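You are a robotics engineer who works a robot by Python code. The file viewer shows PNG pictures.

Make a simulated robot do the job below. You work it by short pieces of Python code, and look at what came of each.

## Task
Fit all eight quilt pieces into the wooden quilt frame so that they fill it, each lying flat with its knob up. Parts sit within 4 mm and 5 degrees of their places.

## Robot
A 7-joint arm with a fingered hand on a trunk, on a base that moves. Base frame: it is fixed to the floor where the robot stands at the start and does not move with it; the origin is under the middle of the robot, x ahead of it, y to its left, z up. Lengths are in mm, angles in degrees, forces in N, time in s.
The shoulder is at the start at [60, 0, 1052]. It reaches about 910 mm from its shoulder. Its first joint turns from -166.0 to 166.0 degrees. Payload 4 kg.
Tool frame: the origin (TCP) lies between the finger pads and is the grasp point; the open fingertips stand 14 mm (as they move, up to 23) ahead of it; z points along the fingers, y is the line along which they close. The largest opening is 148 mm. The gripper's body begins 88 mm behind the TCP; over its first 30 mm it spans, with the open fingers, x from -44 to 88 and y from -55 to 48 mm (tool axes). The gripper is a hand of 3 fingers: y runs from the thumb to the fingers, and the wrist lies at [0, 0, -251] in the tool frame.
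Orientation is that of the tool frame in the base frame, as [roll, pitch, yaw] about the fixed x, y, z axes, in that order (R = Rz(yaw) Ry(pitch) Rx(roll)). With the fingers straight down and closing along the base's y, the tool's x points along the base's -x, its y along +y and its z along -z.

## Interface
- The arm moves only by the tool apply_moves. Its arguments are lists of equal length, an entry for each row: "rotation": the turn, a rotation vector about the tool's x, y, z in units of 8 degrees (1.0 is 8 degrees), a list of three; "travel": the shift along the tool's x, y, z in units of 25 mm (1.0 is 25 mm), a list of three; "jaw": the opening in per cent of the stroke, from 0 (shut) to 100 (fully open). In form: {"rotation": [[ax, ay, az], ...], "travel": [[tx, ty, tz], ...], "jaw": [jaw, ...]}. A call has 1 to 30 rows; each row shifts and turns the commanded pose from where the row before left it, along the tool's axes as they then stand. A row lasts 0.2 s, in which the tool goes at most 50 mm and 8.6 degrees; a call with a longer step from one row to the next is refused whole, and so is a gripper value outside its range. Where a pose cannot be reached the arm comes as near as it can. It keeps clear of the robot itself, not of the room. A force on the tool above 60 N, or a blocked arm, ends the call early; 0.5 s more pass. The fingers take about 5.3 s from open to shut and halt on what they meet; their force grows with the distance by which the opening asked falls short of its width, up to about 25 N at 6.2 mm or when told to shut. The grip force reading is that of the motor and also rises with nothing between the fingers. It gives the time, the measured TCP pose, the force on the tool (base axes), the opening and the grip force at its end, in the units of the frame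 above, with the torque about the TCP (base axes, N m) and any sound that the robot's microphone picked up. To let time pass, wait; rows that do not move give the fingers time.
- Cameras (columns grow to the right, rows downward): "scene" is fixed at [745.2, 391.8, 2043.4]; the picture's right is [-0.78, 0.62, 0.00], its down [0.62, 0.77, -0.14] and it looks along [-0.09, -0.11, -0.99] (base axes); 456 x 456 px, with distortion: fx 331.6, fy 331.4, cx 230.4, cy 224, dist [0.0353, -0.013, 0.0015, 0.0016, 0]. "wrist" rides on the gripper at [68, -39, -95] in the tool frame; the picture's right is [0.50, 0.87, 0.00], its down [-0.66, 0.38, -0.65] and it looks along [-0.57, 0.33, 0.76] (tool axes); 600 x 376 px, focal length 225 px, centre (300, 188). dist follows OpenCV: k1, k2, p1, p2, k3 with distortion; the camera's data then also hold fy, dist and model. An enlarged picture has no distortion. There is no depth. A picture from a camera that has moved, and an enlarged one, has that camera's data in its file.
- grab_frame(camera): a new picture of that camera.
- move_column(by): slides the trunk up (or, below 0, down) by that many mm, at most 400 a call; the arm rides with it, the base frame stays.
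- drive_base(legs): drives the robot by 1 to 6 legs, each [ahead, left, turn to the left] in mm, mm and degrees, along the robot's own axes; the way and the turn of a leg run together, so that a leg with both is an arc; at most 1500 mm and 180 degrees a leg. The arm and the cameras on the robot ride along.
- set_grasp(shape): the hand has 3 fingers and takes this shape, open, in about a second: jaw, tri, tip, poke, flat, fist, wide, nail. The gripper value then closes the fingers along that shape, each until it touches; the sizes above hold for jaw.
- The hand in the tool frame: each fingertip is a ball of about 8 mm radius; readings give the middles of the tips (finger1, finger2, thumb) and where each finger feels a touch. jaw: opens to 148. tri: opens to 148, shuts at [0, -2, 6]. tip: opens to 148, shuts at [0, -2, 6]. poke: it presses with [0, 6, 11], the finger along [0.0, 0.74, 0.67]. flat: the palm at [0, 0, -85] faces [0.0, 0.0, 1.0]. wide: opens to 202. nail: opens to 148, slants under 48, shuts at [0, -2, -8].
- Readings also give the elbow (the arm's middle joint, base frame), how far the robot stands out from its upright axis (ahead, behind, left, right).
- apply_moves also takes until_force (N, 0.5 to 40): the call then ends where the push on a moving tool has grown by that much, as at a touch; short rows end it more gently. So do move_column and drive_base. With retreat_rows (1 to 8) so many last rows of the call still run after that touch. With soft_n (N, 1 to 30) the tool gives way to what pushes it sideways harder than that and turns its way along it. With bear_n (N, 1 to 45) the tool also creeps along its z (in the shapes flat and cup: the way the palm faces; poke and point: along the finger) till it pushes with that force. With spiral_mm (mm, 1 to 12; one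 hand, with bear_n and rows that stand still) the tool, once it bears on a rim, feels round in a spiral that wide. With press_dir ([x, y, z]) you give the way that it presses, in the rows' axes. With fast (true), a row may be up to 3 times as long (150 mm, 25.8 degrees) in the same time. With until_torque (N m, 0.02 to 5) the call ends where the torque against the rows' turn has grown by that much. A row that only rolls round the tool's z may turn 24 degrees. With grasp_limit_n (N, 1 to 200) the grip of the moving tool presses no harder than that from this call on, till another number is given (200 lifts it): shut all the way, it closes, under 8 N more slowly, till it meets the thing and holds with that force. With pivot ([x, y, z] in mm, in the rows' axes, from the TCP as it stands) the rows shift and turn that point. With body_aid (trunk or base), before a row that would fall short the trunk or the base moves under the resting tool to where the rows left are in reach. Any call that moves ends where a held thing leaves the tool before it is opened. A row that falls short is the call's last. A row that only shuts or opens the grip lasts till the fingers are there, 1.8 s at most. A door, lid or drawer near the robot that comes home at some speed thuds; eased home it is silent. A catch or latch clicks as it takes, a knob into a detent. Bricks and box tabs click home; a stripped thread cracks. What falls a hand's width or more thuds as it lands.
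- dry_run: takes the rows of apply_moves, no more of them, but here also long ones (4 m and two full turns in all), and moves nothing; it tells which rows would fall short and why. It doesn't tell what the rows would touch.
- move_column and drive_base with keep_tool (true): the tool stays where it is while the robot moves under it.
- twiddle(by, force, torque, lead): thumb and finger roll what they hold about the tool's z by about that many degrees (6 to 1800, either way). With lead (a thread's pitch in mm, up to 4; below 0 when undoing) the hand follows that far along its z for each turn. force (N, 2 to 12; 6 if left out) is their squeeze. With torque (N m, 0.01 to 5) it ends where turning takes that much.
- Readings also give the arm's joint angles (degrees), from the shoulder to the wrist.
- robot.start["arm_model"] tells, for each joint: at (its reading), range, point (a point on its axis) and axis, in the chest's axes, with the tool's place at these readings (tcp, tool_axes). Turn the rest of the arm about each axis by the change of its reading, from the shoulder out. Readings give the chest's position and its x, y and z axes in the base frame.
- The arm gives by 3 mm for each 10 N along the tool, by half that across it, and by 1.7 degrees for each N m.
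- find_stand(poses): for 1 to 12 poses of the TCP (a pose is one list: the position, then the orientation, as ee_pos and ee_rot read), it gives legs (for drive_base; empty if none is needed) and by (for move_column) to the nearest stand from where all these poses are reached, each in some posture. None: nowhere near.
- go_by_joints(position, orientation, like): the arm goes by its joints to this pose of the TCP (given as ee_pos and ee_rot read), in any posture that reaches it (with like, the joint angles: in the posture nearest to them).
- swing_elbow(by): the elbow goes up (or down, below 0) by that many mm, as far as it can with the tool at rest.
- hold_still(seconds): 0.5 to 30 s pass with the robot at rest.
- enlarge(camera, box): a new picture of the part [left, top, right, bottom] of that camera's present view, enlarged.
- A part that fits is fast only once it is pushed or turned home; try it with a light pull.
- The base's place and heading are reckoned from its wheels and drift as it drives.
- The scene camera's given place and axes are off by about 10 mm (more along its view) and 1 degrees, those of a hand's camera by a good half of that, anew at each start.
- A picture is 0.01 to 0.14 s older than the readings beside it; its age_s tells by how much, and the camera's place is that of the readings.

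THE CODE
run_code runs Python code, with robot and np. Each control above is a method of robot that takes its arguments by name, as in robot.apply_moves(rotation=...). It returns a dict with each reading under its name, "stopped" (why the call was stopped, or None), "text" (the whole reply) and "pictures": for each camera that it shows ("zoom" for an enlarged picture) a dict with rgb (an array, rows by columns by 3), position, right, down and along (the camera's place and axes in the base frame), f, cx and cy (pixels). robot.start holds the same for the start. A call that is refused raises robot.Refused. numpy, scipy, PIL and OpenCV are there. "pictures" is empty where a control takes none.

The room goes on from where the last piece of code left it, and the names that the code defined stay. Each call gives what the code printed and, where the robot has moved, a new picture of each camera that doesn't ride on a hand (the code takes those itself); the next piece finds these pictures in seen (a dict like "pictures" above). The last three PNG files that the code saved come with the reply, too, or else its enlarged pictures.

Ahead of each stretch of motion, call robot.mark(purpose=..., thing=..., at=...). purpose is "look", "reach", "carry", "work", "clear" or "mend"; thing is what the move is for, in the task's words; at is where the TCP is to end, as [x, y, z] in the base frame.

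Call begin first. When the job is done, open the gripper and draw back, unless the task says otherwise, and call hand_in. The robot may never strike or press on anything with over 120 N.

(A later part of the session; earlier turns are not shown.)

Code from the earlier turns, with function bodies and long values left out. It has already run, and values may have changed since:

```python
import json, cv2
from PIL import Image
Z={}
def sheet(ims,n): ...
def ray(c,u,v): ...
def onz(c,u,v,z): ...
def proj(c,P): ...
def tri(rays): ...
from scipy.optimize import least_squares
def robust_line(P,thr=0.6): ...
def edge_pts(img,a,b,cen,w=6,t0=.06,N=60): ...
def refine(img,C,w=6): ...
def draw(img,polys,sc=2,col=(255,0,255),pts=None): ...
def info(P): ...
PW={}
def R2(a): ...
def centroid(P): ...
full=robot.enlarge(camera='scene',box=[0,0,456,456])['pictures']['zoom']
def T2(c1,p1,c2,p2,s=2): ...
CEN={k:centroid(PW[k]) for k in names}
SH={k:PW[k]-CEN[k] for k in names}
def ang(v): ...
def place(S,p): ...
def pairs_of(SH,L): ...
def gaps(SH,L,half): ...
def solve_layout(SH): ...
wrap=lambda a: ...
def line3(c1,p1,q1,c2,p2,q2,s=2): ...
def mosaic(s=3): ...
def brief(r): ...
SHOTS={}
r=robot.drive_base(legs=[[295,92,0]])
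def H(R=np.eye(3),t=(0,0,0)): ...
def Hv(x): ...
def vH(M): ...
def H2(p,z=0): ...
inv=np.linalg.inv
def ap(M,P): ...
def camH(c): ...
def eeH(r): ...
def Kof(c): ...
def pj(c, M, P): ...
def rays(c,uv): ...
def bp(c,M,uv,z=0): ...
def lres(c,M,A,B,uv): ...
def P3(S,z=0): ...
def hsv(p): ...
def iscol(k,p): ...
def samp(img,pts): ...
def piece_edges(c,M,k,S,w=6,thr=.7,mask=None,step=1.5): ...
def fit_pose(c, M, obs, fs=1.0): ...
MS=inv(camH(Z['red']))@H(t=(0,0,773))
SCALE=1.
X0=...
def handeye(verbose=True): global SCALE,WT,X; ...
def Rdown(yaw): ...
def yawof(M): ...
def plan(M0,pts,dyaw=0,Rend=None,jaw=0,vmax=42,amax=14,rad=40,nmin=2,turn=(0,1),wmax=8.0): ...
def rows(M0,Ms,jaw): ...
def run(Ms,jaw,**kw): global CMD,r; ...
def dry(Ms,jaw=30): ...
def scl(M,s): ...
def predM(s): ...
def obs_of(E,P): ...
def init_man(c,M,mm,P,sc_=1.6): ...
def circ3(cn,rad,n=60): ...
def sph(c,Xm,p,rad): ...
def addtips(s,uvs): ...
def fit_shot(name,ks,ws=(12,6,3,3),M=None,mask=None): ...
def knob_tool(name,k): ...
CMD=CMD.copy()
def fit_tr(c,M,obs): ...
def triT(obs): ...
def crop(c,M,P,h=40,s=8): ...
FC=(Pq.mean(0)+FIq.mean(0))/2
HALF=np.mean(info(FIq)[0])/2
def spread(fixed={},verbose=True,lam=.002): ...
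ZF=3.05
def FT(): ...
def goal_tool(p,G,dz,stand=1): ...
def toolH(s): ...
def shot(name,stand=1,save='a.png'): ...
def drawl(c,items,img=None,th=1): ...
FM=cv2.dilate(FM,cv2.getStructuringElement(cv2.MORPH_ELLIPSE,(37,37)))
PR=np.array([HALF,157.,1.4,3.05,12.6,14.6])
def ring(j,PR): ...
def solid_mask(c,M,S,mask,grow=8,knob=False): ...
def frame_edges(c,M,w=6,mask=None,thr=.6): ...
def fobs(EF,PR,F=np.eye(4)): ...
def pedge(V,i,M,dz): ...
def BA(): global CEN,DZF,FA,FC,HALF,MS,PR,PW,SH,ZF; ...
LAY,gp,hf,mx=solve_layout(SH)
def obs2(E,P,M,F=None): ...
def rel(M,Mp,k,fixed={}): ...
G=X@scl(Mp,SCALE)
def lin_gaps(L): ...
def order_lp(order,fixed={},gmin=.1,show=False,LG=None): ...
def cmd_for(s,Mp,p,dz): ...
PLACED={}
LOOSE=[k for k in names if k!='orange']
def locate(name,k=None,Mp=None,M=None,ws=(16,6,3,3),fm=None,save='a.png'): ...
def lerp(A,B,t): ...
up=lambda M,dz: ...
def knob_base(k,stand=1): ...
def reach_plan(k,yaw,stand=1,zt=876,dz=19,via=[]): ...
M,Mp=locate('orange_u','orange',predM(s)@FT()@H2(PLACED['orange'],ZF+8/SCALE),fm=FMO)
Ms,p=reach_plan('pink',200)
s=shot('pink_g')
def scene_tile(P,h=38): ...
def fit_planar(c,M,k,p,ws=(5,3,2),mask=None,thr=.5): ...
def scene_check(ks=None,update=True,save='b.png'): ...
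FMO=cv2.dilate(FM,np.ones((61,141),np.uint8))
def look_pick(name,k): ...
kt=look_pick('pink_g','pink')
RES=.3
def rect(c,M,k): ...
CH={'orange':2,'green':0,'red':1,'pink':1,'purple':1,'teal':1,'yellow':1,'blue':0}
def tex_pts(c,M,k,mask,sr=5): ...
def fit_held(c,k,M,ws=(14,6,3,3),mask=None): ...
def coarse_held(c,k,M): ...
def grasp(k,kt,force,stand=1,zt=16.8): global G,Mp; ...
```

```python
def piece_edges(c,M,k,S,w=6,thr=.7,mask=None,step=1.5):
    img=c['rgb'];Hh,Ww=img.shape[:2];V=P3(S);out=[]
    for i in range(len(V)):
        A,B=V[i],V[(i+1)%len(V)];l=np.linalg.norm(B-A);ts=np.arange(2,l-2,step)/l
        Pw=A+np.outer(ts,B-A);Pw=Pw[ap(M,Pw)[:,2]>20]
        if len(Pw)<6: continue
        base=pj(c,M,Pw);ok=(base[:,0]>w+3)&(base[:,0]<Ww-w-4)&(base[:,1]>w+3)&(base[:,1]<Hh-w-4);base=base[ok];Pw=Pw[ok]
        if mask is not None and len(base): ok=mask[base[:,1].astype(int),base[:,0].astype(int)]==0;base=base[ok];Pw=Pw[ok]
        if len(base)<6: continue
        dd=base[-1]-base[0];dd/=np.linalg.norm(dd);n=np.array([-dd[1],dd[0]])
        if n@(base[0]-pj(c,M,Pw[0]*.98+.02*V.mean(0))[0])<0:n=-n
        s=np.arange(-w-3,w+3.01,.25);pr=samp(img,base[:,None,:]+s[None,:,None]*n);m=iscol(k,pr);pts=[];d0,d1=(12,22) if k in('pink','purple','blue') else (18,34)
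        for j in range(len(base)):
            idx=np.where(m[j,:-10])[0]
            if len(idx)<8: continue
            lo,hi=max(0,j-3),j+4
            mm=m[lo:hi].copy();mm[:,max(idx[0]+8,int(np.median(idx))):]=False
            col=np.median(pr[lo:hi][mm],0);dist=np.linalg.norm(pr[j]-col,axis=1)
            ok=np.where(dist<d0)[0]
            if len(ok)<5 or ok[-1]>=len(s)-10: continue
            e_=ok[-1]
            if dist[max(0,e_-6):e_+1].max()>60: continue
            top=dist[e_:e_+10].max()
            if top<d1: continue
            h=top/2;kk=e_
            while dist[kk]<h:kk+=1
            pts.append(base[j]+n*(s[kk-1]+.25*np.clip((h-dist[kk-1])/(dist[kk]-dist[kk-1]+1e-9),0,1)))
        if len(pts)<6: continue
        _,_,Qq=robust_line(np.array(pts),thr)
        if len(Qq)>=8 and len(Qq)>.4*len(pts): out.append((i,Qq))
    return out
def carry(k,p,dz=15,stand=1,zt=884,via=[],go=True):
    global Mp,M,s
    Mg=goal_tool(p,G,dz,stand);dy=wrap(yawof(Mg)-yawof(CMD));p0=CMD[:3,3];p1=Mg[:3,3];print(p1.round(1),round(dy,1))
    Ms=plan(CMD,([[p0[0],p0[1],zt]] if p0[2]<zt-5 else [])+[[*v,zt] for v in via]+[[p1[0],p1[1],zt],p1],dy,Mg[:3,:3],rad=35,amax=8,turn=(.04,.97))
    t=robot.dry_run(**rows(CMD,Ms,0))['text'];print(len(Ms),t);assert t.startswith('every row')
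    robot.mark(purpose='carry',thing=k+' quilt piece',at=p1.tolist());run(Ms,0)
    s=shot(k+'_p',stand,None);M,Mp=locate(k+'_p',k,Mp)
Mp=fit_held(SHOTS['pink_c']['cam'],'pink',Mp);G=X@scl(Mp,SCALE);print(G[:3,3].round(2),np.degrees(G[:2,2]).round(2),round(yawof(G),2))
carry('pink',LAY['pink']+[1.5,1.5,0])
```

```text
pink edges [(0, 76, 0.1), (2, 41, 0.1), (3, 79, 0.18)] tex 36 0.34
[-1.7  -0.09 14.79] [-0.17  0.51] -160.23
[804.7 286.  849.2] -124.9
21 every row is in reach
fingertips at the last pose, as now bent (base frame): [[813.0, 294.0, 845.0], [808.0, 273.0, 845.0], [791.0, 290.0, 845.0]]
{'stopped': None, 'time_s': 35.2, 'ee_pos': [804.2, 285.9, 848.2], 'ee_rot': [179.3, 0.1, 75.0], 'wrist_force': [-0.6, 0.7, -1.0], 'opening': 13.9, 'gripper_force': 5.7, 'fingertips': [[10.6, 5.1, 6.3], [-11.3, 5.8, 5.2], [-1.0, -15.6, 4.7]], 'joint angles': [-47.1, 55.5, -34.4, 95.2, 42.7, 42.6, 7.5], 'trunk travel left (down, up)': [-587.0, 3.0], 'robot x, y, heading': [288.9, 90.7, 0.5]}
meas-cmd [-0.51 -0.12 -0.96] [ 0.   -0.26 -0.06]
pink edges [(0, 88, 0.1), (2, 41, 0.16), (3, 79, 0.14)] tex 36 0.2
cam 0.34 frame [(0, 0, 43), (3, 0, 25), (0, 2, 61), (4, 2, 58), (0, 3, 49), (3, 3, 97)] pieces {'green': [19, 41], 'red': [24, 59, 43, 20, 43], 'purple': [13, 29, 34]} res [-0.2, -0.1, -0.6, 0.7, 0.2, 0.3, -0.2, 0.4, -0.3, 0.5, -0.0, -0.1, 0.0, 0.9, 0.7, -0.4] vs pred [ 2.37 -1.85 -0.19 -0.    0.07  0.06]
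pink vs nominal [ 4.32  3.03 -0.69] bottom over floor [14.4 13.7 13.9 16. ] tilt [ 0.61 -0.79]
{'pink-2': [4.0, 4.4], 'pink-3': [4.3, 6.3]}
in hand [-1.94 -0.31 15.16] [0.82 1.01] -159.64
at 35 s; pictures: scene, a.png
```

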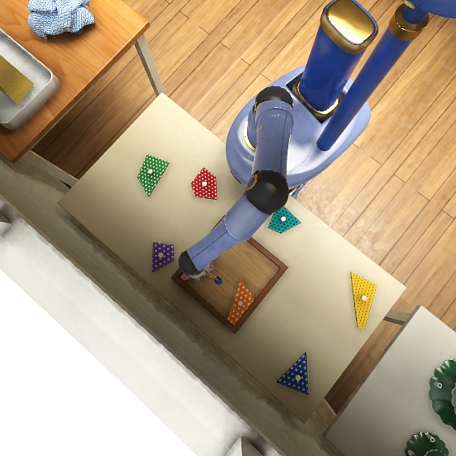

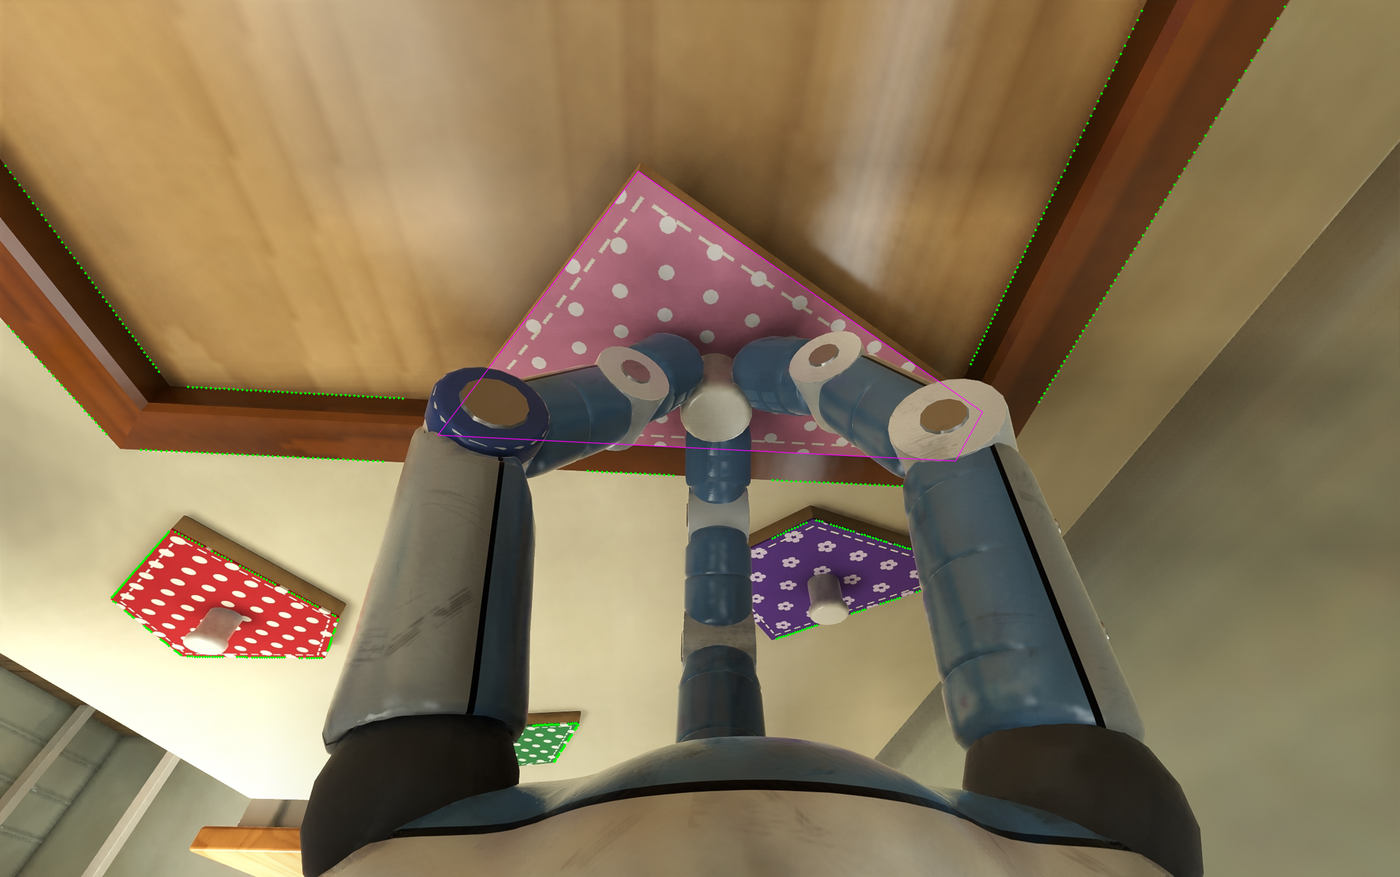

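```python
for n_ in ('orange_r','orange_u'):SHOTS[n_]['noba']=True
SHOTS['pink_g'].update(M=SHOTS['pink_g']['M0'],noba=True)
BA();handeye();LAY,gp,hf,mx=solve_layout(SH);print('gap',gp,'half',hf,'maxres',mx,HALF,SCALE)
M,Mp=locate('pink_p','pink',Mp,M=SHOTS['pink_p']['M'],ws=(3,3),save=None)
scene_check(save='b.png')
order_lp('pink green purple teal yellow blue red'.split(),PLACED,show=True);
```

```text
BA med 0.08 dz,bias [0.01 0.11 0.04] [747.42 390.95] 11.599 [134.37 156.91   2.26   3.38  12.23  14.69]
x [-4.07  4.   -8.27 -0.44 -0.43 -0.59 -3.13 35.38  0.    0.03 14.92 -4.72 -0.26 11.43 -5.4  -0.14]
sd [0.27 0.26 0.33 0.05 0.06 0.06 0.07 0.39 0.03 0.04 0.93 1.05 0.12 0.54 0.32 0.05]
  start [-0.2   0.1   0.48  0.    0.02 -0.03]
  up [ 0.19 -0.11 -0.74  0.01  0.03  0.03]
  A [ 0.12  0.41  0.22  0.07 -0.1  -0.01]
  orange_h [-0.55  0.25  0.04 -0.03  0.   -0.02]
  orange_g [ 0.82 -0.39 -0.06 -0.   -0.01 -0.02]
  orange_p [ 0.53 -0.16  0.34 -0.12 -0.08 -0.02]
  orange_d [ 0.23  0.28 -0.28  0.05  0.03 -0.01]
  orange_r [ 0.03 -0.19 -0.07  0.05  0.06 -0.01]
  orange_u [ 1.06 -1.17 -0.46  0.04  0.    0.01]
  pink_g [-0.68  0.23  0.61  0.01 -0.01 -0.  ]
  pink_p [ 1.12 -1.23 -0.08 -0.06  0.03  0.04]
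gap 0.6098539299633878 half 133.5094229074284 maxres 0.25627785648797685 134.37112486487104 0.968659724798451
pink edges [(0, 88, 0.1), (2, 41, 0.15), (3, 79, 0.14)] tex 36 0.21
cam 0.2 frame [(0, 0, 43), (3, 0, 25), (0, 2, 61), (4, 2, 58), (0, 3, 49), (3, 3, 96)] pieces {'green': [19, 41], 'red': [24, 59, 43, 20, 44], 'purple': [14, 29, 34]} res [-0.2, -0.0, -0.4, 0.4, 0.0, 0.2, 0.1, 0.2, -0.1, 0.2, 0.0, 0.0, 0.1, 0.5, 0.3, -0.1] vs pred [ 1.15 -1.28 -0.09 -0.07  0.03  0.04]
pink vs nominal [ 4.38  3.09 -0.67] bottom over floor [14.2 13.6 13.8 15.9] tilt [ 0.69 -0.78]
{'pink-2': [4.0, 4.3], 'pink-3': [4.2, 6.2]}
in hand [-1.48 -0.78 14.96] [0.85 1.01] -159.55
orange vs nominal [ 0.23 -1.02  0.32] err 0.06 bias -0.1 [(0, 144), (1, 88), (2, 110), (3, 27)]
{'orange-1': [0.9, 0.1], 'orange-2': [0.1, -0.2]}
frame res [(4, 0, 0.0), (4, 1, 0.1), (4, 2, 0.1)]
{'pink': 2.0, 'green': 2.0, 'purple': 2.0, 'teal': 2.0, 'yellow': 1.08, 'blue': 1.08, 'red': 1.08}
   pink final [-0.74  0.72  0.02] insert [ 6.    6.   -0.15]
   green final [-0.72  0.68  0.01] insert [ 6.   -2.73  0.07]
   purple final [-2.11 -0.67  0.09] insert [ 6.    1.17 -0.15]
   teal final [ 0.86 -0.22 -0.02] insert [-6.    6.   -0.15]
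   yellow final [-1.21  0.81  0.02] insert [-0.36 -0.18  0.02]
   blue final [-0.13 -0.71 -0.03] insert [-1.02  0.47  0.15]
   red final [-1.27  0.45  0.01] insert [-0.08  0.78  0.02]
at 35 s; pictures: b.png
```

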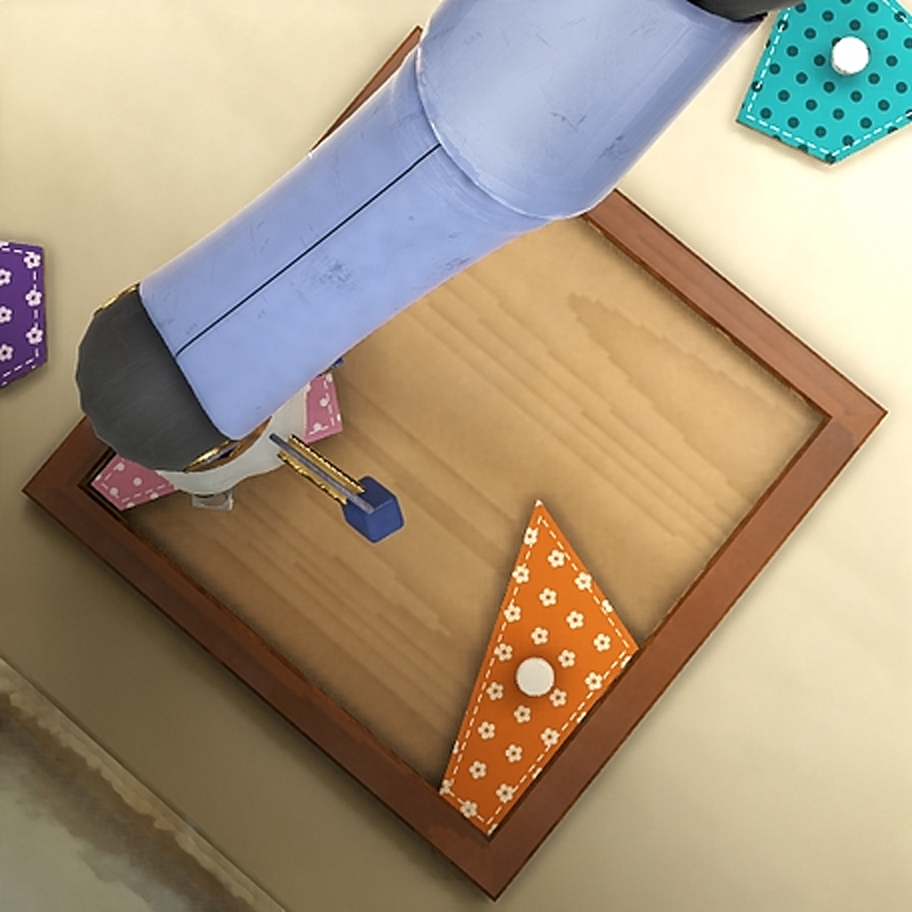

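```python
def lower(k,pin,pf,stand=1,dz=.3,zi=5,F=5,name=None):
    global s,M,Mp,CMD
    Ma=cmd_for(s,Mp,pin,zi);Mb=cmd_for(s,Mp,pf,dz)
    robot.mark(purpose='carry',thing=k+' quilt piece',at=Mb[:3,3].tolist())
    Ms=[lerp(CMD,Ma,t) for t in(.25,.62,1)]+[lerp(Ma,Mb,t) for t in(.5,.85,1)]
    run(Ms,0,until_force=F)
    s=shot(name or k+'_d',stand,None);M,Mp=locate(name or k+'_d',k,Mp)
s=SHOTS['pink_p']
lower('pink',LAY['pink']+[1.2,1.2,0],LAY['pink']+[-.8,.2,0.02])
```

```text
{'stopped': None, 'time_s': 36.8, 'ee_pos': [807.4, 280.6, 836.4], 'ee_rot': [179.1, -0.7, 75.5], 'wrist_force': [-1.0, 0.0, -0.5], 'opening': 14.2, 'gripper_force': 6.4, 'fingertips': [[10.9, 5.8, 5.5], [-11.3, 5.8, 5.2], [-1.0, -15.6, 4.7]], 'joint angles': [-45.0, 56.6, -32.7, 95.0, 43.9, 40.5, 5.2], 'trunk travel left (down, up)': [-587.0, 3.0], 'robot x, y, heading': [288.9, 90.7, 0.5]}
meas-cmd [-0.84 -0.86  1.47] [-0.11 -0.04 -0.24]
pink edges [(0, 88, 0.11), (2, 42, 0.12), (3, 79, 0.1)] tex 37 0.23
cam 0.16 frame [(0, 0, 22), (0, 2, 56), (3, 2, 57), (0, 3, 56), (3, 3, 111)] pieces {'green': [11, 18], 'red': [24, 59, 43, 21, 34], 'purple': [11, 32, 32]} res [-0.1, -0.0, 0.0, -0.0, 0.2, 0.1, 0.3, -0.3, 0.2, 0.1, 0.1, 0.2, 0.4, 0.3, -0.0] vs pred [ 1.7  -0.56 -0.54 -0.06 -0.02  0.12]
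pink vs nominal [-0.54 -0.82  0.2 ] bottom over floor [1.1 2.2 2.3 1.1] tilt [0.31 0.45]
{'pink-2': [-0.0, -0.0], 'pink-3': [0.5, 0.0]}
in hand [-1.34 -1.07 14.84] [0.84 0.42] -159.9
at 37 s; pictures: scene, a.png
```

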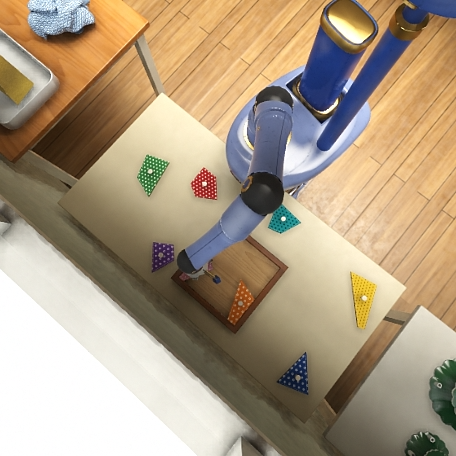

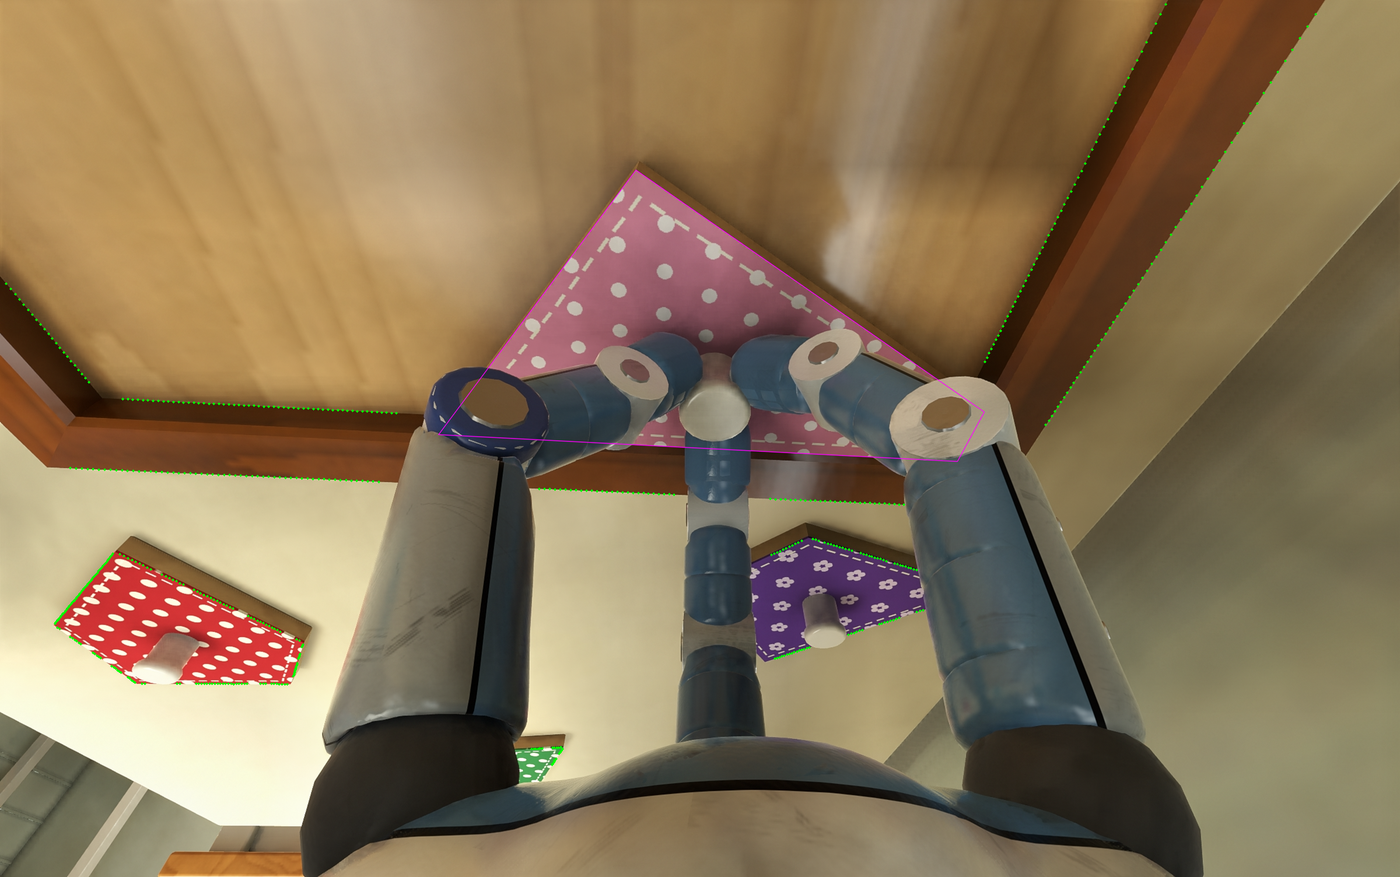

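```python
def release(k,pf,stand=1,dz=.2,rise=26):
    global s
    Mb=cmd_for(s,Mp,pf,dz);Mb[:3,:3]=lerp(CMD,Mb,.5)[:3,:3]
    robot.mark(purpose='clear',thing=k+' quilt piece',at=up(Mb,rise)[:3,3].tolist())
    Ms=[Mb,up(Mb,.3),up(Mb,1.2),up(Mb,1.8),up(Mb,2.2),up(Mb,2.6),up(Mb,3.2)]+[up(Mb,z) for z in (7,15,rise-3,rise)]
    run(Ms,[0]+[32]*(len(Ms)-1));print(r.get('touch'));PLACED[k]=np.array(pf,float)
    s=shot(k+'_u',stand,None);keep=PLACED.pop(k);c=s['cam'];M0=predM(s);m=solid_mask(c,M0@FT()@H2(keep,ZF+8/SCALE),SH[k],FMO,25)
    M_,_=locate(k+'_u',fm=m);s['noba']=True;PLACED[k]=fit_planar(c,M_,k,keep,(12,4,3),FMO)
release('pink',LAY['pink']+[-.8,-.2,.05])
```

```text
{'stopped': None, 'time_s': 41.0, 'ee_pos': [805.8, 280.5, 859.2], 'ee_rot': [179.4, -0.9, 75.5], 'wrist_force': [0.4, -0.1, -0.5], 'opening': 46.0, 'gripper_force': 0.1, 'fingertips': [[27.2, 15.9, 6.4], [-28.9, 16.1, 6.2], [-0.2, -32.0, 5.8]], 'joint angles': [-45.7, 53.8, -33.8, 95.8, 42.2, 42.8, 6.1], 'trunk travel left (down, up)': [-587.0, 3.0], 'robot x, y, heading': [288.9, 90.7, 0.5]}
meas-cmd [-2.03 -0.53 -0.38] [ 0.05 -0.05 -0.16]
None
cam 0.17 frame [(0, 0, 45), (3, 0, 26), (0, 2, 54), (4, 2, 30), (0, 3, 37), (4, 3, 38)] pieces {'red': [24, 59, 38, 35], 'purple': [17, 10]} res [-0.1, 0.0, -0.3, 1.5, 0.1, 0.2, -0.2, 0.2, 0.0, 0.2, 0.3, -0.3] vs pred [ 1.28 -0.99  0.36  0.04  0.05  0.09]
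pink vs nominal [-1.06 -0.41  0.07] err 0.07 bias -0.01 [(0, 91), (3, 78)]
at 41 s; pictures: scene, a.png
```

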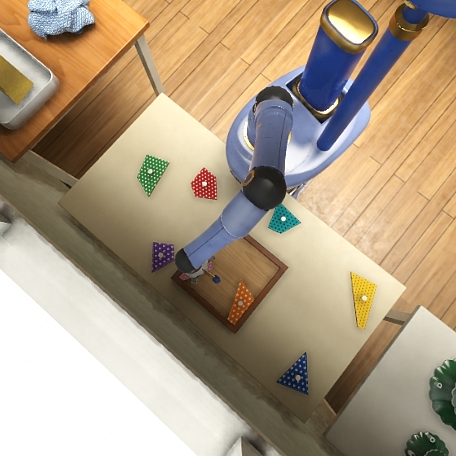

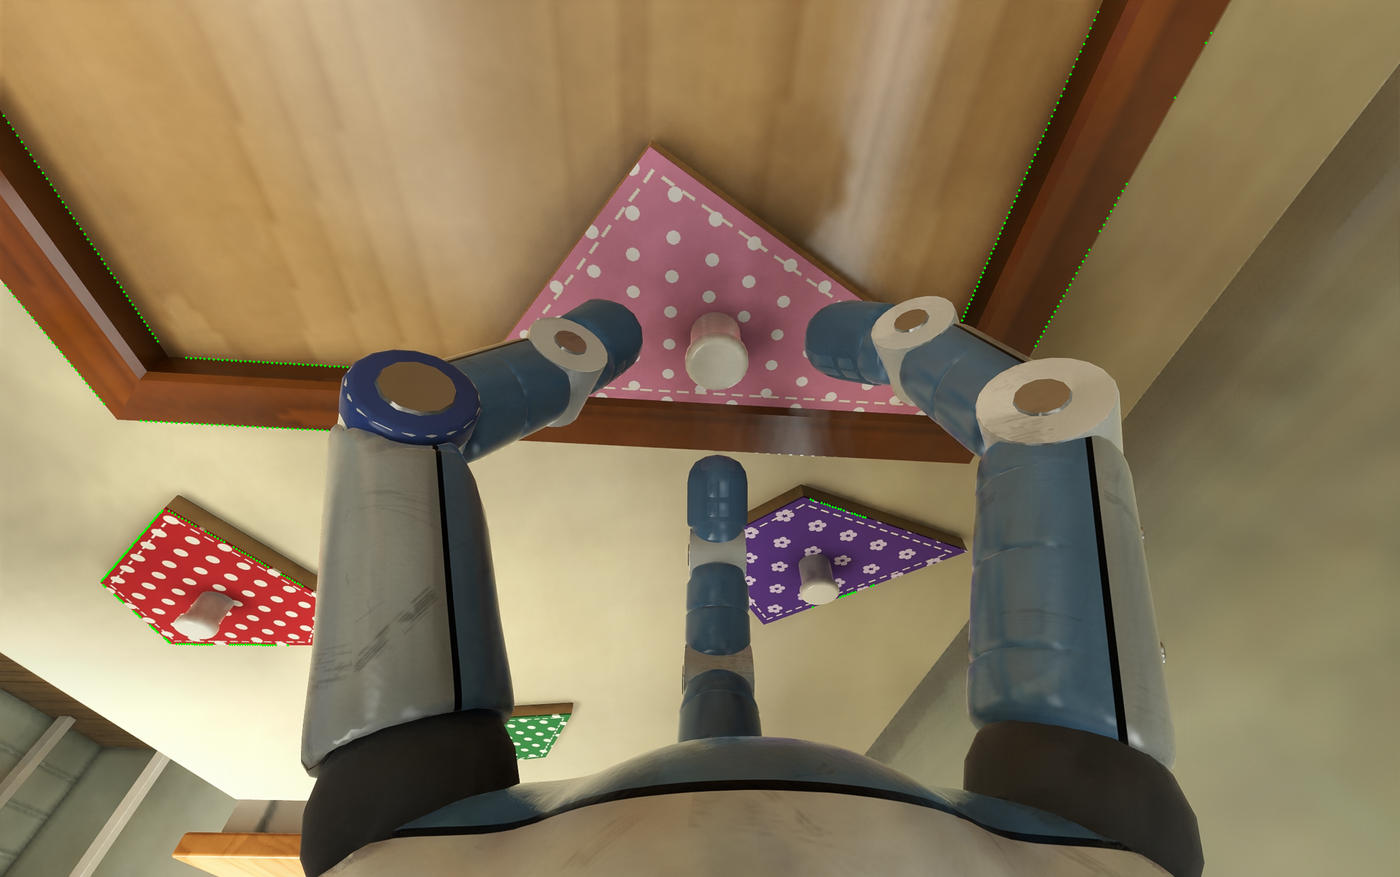

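```python
def reach(k,yaw,stand=1,via=[],zt=876):
    global s,kt
    Ms,p=reach_plan(k,yaw,stand,via=via,zt=zt);t=robot.dry_run(**rows(CMD,Ms,25))['text'];assert t.startswith('every row'),t
    robot.mark(purpose='reach',thing=k+' quilt piece',at=p.tolist())
    run(Ms,[32]*3+[26]*(len(Ms)-3));print(r.get('touch'))
    s=shot(k+'_g',stand,None);kt=look_pick(k+'_g',k);s.update(M=s['M0'],noba=True)
    Image.fromarray(drawl(s['cam'],[(s['M'],P3(PW[k]),(0,255,255))])).resize((1100,689),Image.LANCZOS).save('a.png')
handeye(False);reach('green',70);scene_check()
```

```text
[ 732.7 -113.8  827.5] -6 17
{'stopped': None, 'time_s': 44.8, 'ee_pos': [730.8, -114.9, 827.2], 'ee_rot': [-179.8, -0.4, 69.9], 'wrist_force': [-0.3, -0.6, 0.4], 'opening': 38.6, 'gripper_force': 0.1, 'fingertips': [[24.1, 13.9, 6.1], [-23.4, 13.7, 5.6], [-0.2, -26.5, 5.8]], 'joint angles': [4.2, 51.8, -30.8, 108.9, 47.7, 33.3, -46.5], 'trunk travel left (down, up)': [-587.0, 3.0], 'robot x, y, heading': [288.9, 90.7, 0.5]}
meas-cmd [-1.87 -1.08 -0.27] [ 0.44  0.05 -0.1 ]
None
green 0.36 [(0, 29), (1, 133), (2, 49), (3, 62)] knob in tool [ 0.41  2.52 17.94]
orange vs nominal [ 0.22 -1.02  0.32] err 0.06 bias -0.09 [(0, 145), (1, 88), (2, 110), (3, 27)]
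pink vs nominal [-1.07 -0.55  0.09] err 0.07 bias -0.08 [(0, 120), (1, 21), (2, 165), (3, 103)]
{'orange-1': [0.9, 0.1], 'orange-2': [0.1, -0.1], 'pink-2': [0.2, 0.3], 'pink-3': [-0.1, -0.3]}
frame res [(4, 0, 0.0), (4, 1, 0.1), (4, 2, 0.0), (4, 3, 0.1)]
at 45 s; pictures: scene, a.png, b.png
```

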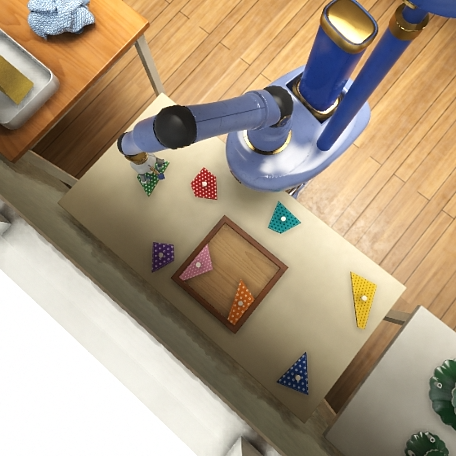

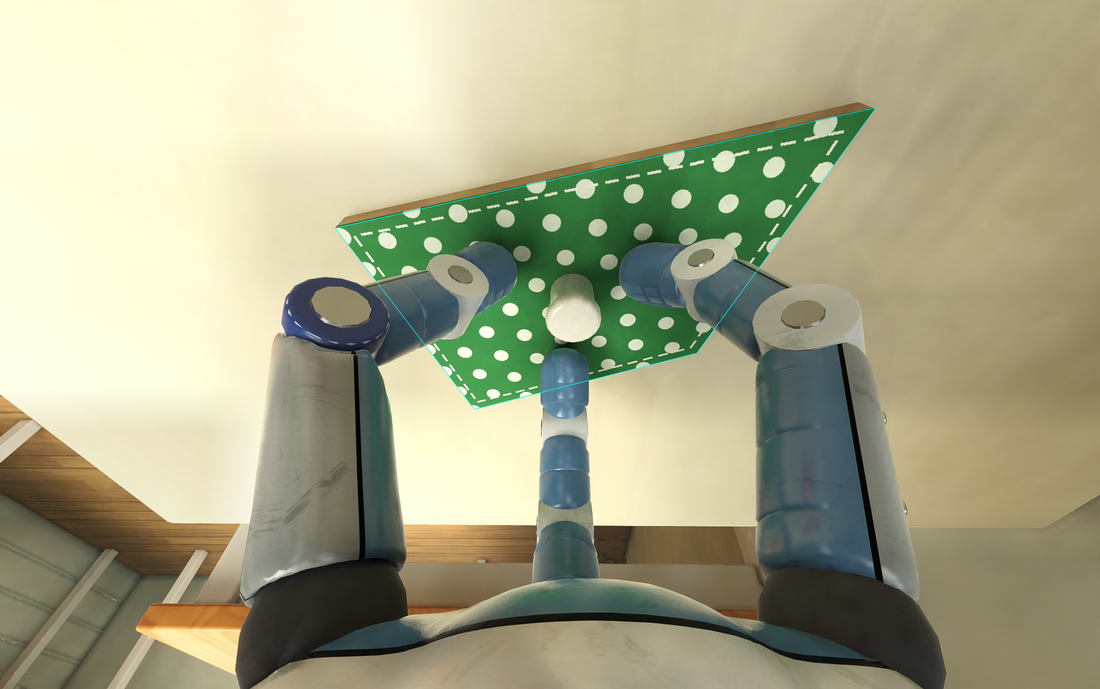

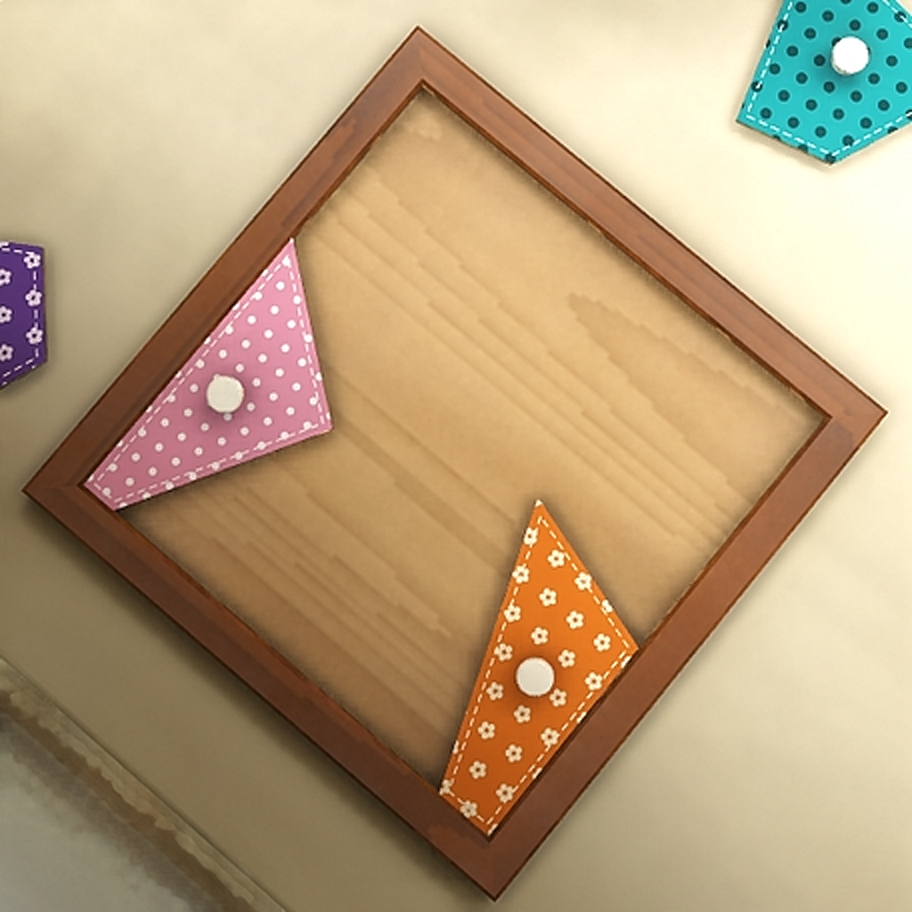

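```python
HALF=134.68
robot.mark(purpose='reach',thing='green quilt piece',at=up(CMD,-1)[:3,3].tolist())
grasp('green',kt,6)
assert r['gripper_force']>4 and np.abs(G[:2,3]).max()<3 and np.abs(np.degrees(G[:2,2])).max()<4
pin=LAY['green']+[4,-1.3,0];print({a_:np.round(v,1).tolist() for a_,v in gaps(SH,{**PLACED,'green':pin},HALF).items() if 'green' in a_})
carry('green',pin)
```

```text
{'stopped': None, 'time_s': 46.7, 'ee_pos': [734.3, -113.7, 825.9], 'ee_rot': [-179.8, -0.4, 69.9], 'wrist_force': [-0.3, 0.0, 0.0], 'opening': 12.9, 'gripper_force': 4.4, 'fingertips': [[12.3, 5.4, 5.1], [-11.5, 6.1, 6.4], [0.3, -13.6, 4.5]], 'joint angles': [4.1, 52.2, -30.7, 108.1, 47.6, 33.5, -46.0], 'trunk travel left (down, up)': [-587.0, 3.0], 'robot x, y, heading': [288.9, 90.7, 0.5]}
meas-cmd [-1.08  0.04 -0.44] [ 0.44  0.05 -0.1 ]
[[5.6, 4.0, 4.4], [-7.3, 4.8, 3.6], [-1.3, -7.3, 3.9]]
coarse (2.0, 15)
green edges [(0, 29, 0.26), (1, 190, 0.14), (2, 68, 0.15), (3, 66, 0.07)] tex 104 0.18
in hand [-0.77  0.9  15.16] [-0.64  0.47] 67.46
{('green', 'pink'): [3.0, 3.2], ('green', 0): [2.4, 2.4], ('green', 3): [5.3, 5.1]}
[687.4 282.3 849.9] -22.3
17 every row is in reach
fingertips at the last pose, as now bent (base frame): [[700.0, 287.0, 846.0], [684.0, 268.0, 846.0], [677.0, 291.0, 846.0]]
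{'stopped': None, 'time_s': 50.4, 'ee_pos': [686.3, 283.6, 854.3], 'ee_rot': [179.6, 0.8, 47.6], 'wrist_force': [0.8, -0.3, -0.3], 'opening': 12.8, 'gripper_force': 5.6, 'fingertips': [[10.7, 6.8, 4.8], [-12.3, 6.3, 5.4], [0.3, -13.6, 4.5]], 'joint angles': [-60.8, 46.5, -37.9, 119.1, 52.5, 33.4, 27.9], 'trunk travel left (down, up)': [-587.0, 3.0], 'robot x, y, heading': [288.9, 90.7, 0.5]}
meas-cmd [-1.15  1.34  4.37] [-0.08  0.13 -0.08]
green edges [(0, 29, 0.35), (1, 176, 0.15), (2, 66, 0.16), (3, 66, 0.13)] tex 104 0.23
cam 0.24 frame [(0, 0, 46), (4, 0, 78), (3, 3, 98)] pieces {'red': [21, 59, 20, 10], 'purple': [39, 35, 23, 29], 'teal': [14, 19, 65], 'pink': [50, 42]} res [-0.5, 0.2, 0.4, 0.1, 0.4, -0.1, -0.1, 0.1, 0.2, 0.2, -0.1, -0.2, -0.6, 0.2, 0.2, -2.5] vs pred [ 0.6  -1.   -1.52  0.08 -0.2  -0.02]
green vs nominal [ 5.44 -0.63 -0.75] bottom over floor [18.2 18.4 17.1 17.4] tilt [-0.13 -0.43]
{'green-pink': [3.4, 4.8], 'green-0': [1.2, 2.4], 'green-3': [6.2, 7.4]}
in hand [-0.79  0.92 15.05] [-0.61  0.72] 68.18
at 50 s; pictures: scene, a.png
```

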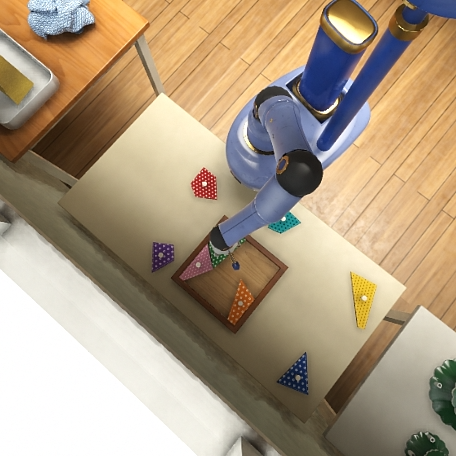

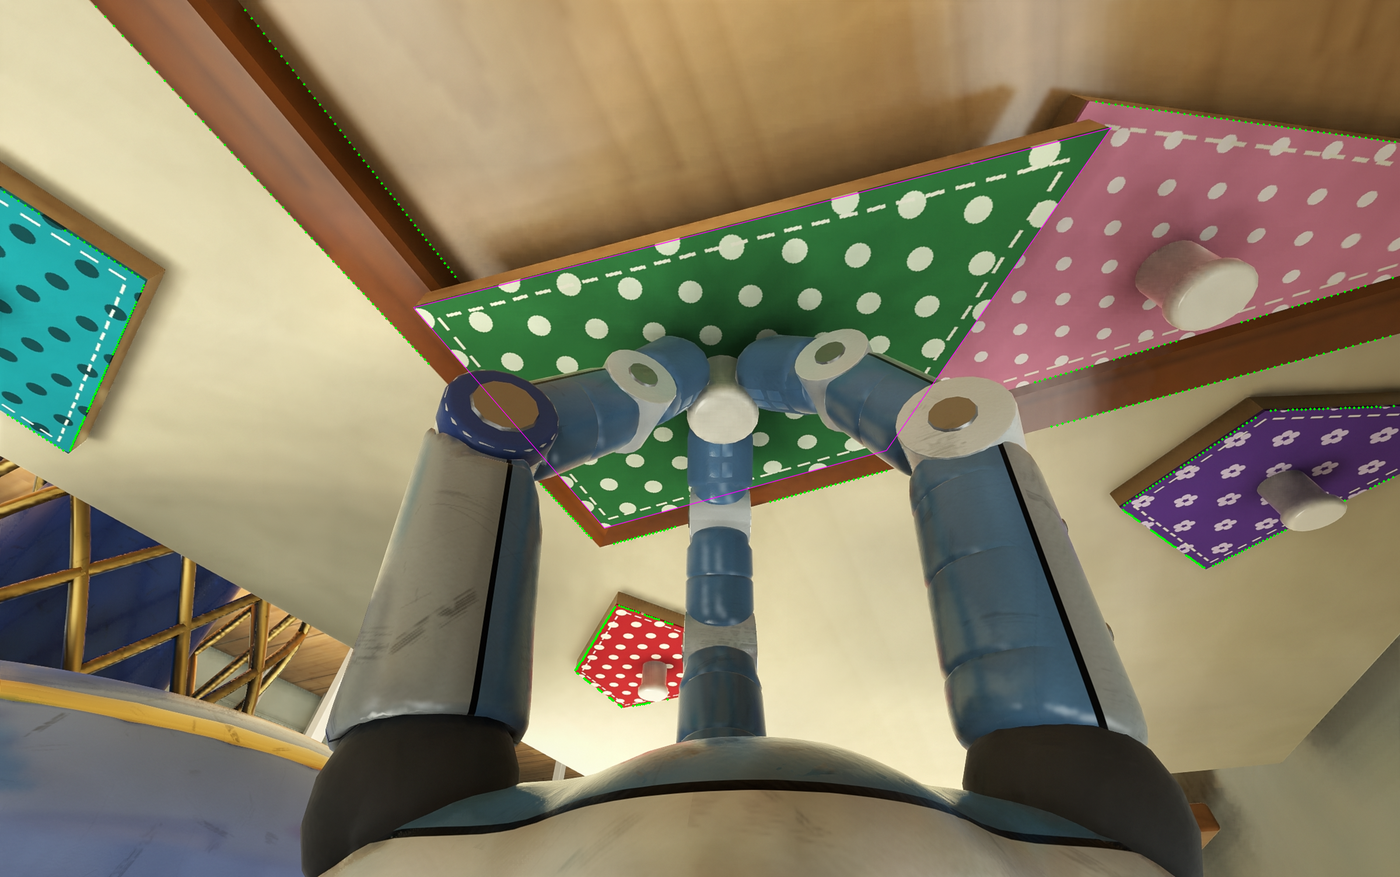

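```python
g=robot.grab_frame(camera='wrist');print({k:v for k,v in g.items() if k not in('pictures',)});print((camH(g['pictures']['wrist'])@inv(X0))[:3,3],(camH(s['cam'])@inv(X0))[:3,3],CMD[:3,3], np.abs(g['pictures']['wrist']['rgb'].astype(float)-s['cam']['small']).mean())
lower('green',LAY['green']+[3,-1,0],LAY['green']+[-.9,.8,0],dz=1.0,F=4)
```

```text
{'stopped': None, 'text': 'taken', 'taken': ''}
[685.98083217 281.94738398 851.58461982] [685.98083217 281.94738398 851.58461982] [687.44754508 282.26111792 849.92522174] 3.7497621158392436
{'stopped': "stopped in row 6: the force on the tool changed by as much as was asked; the commanded pose now lies on the row's line, as far along as the tool got", 'time_s': 52.4, 'ee_pos': [687.2, 277.2, 834.9], 'ee_rot': [179.2, 0.3, 48.5], 'wrist_force': [-1.1, -0.2, 0.9], 'opening': 13.4, 'gripper_force': 6.0, 'fingertips': [[10.4, 7.0, 5.4], [-12.3, 6.3, 5.4], [0.3, -13.6, 4.5]], 'joint angles': [-57.9, 47.8, -34.6, 119.7, 55.2, 29.8, 23.7], 'trunk travel left (down, up)': [-586.0, 4.0], 'robot x, y, heading': [288.9, 90.7, 0.5]}
meas-cmd [-0.04  1.19  1.77] [ 0.07 -0.06  0.08]
green edges [(0, 29, 0.1), (1, 190, 0.13), (2, 66, 0.09), (3, 66, 0.12)] tex 106 0.21
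cam 0.19 frame [(0, 0, 42), (3, 0, 68), (3, 3, 96)] pieces {'red': [20, 59, 24, 8], 'purple': [39, 36, 17, 22], 'teal': [45], 'pink': [37, 33]} res [-0.1, 0.1, 0.5, 0.0, 0.4, -0.2, -0.1, -0.0, 0.3, 0.3, -0.1, 0.1, 0.2, -3.0] vs pred [ 0.91 -0.93 -1.37  0.01 -0.02 -0.12]
green vs nominal [-0.73 -0.    0.11] bottom over floor [0.9 0.8 0.8 0.9] tilt [0.04 0.  ]
{'green-pink': [1.3, 1.3], 'green-0': [1.2, 1.0], 'green-3': [0.6, 0.3]}
in hand [-0.76  0.92 14.66] [-0.33  0.79] 68.24
at 52 s; pictures: scene, a.png
```

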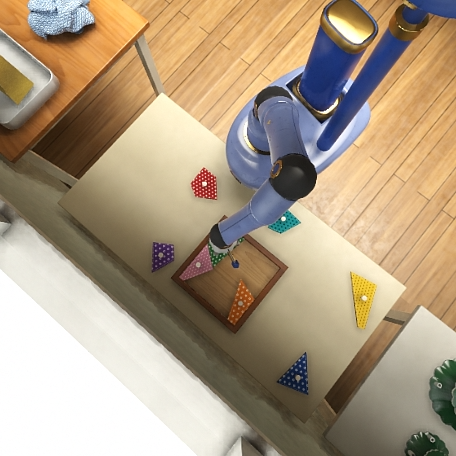

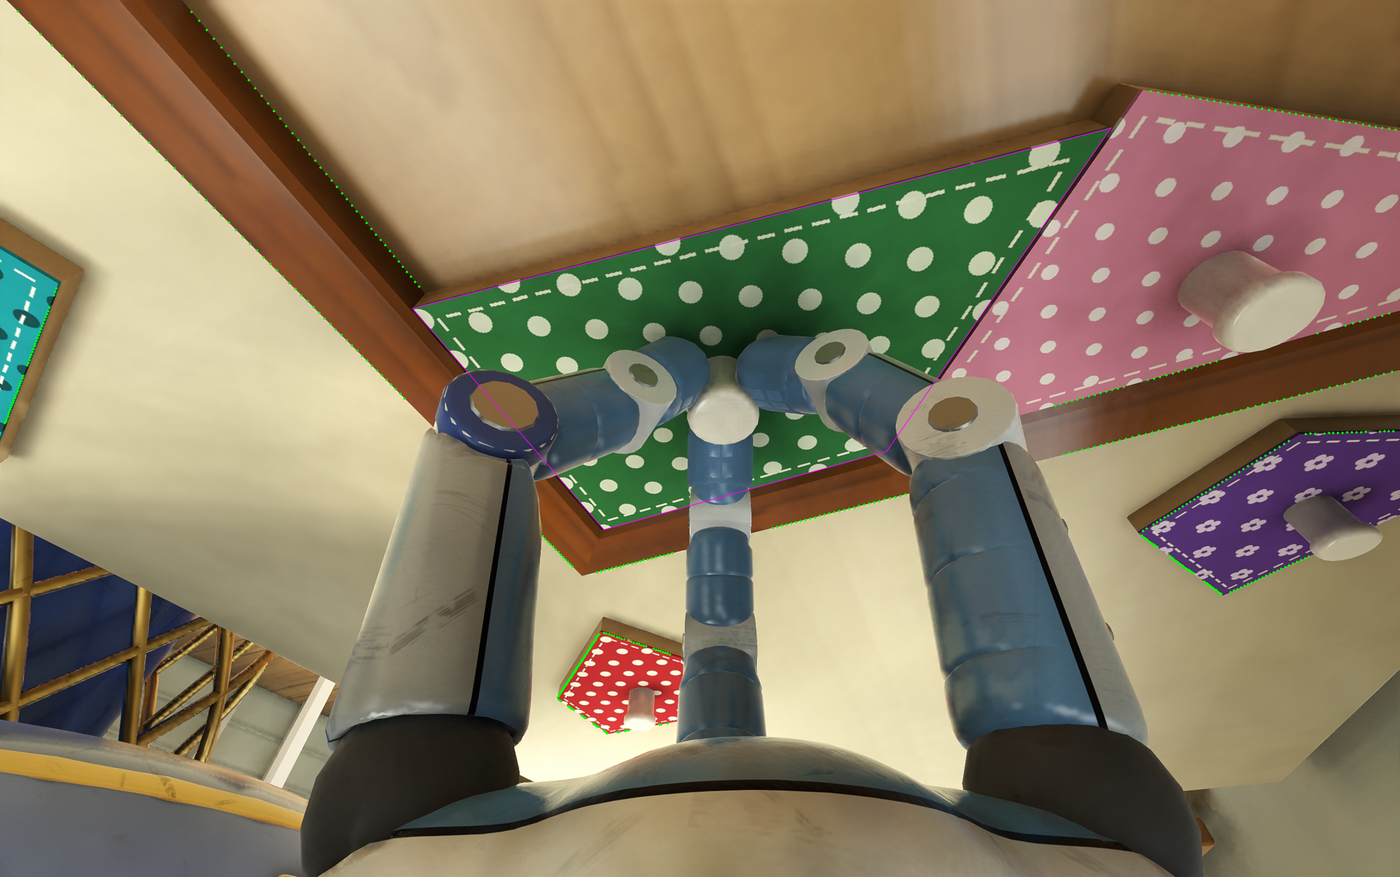

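```python
pp=fit_planar(s['cam'],M,'green',s['p'],(4,3),FM)
release('green',s['p']+[0,.9,0],dz=.85)
```

```text
green vs nominal [-1.27  0.01  0.12] err 0.14 bias -1.61 [(0, 25), (1, 165), (2, 59), (3, 57)]
{'stopped': None, 'time_s': 56.3, 'ee_pos': [687.8, 275.9, 860.3], 'ee_rot': [179.2, 0.2, 48.5], 'wrist_force': [-0.9, 0.7, -0.8], 'opening': 47.1, 'gripper_force': 0.1, 'fingertips': [[26.6, 15.8, 6.1], [-26.9, 14.5, 6.2], [-0.1, -32.1, 6.6]], 'joint angles': [-60.4, 44.7, -38.0, 120.6, 51.6, 32.4, 26.5], 'trunk travel left (down, up)': [-586.0, 4.0], 'robot x, y, heading': [288.9, 90.7, 0.5]}
meas-cmd [1.42 0.07 1.17] [ 0.12 -0.13  0.08]
None
cam 0.15 frame [(0, 0, 38), (4, 0, 41), (3, 3, 52)] pieces {'red': [16, 37, 10], 'purple': [23, 28, 30, 31], 'teal': [8, 16, 64], 'pink': [55, 47]} res [-0.0, -0.2, 0.7, -0.1, 0.4, 0.0, -0.0, 0.0, 0.2, 0.1, 0.1, -1.2, 0.0, -0.0, -2.0] vs pred [ 1.06 -0.62 -0.28  0.   -0.04 -0.15]
green vs nominal [-1.24  0.47  0.13] err 0.07 bias -1.76 [(0, 16), (1, 165), (2, 47)]
at 56 s; pictures: scene, a.png
```

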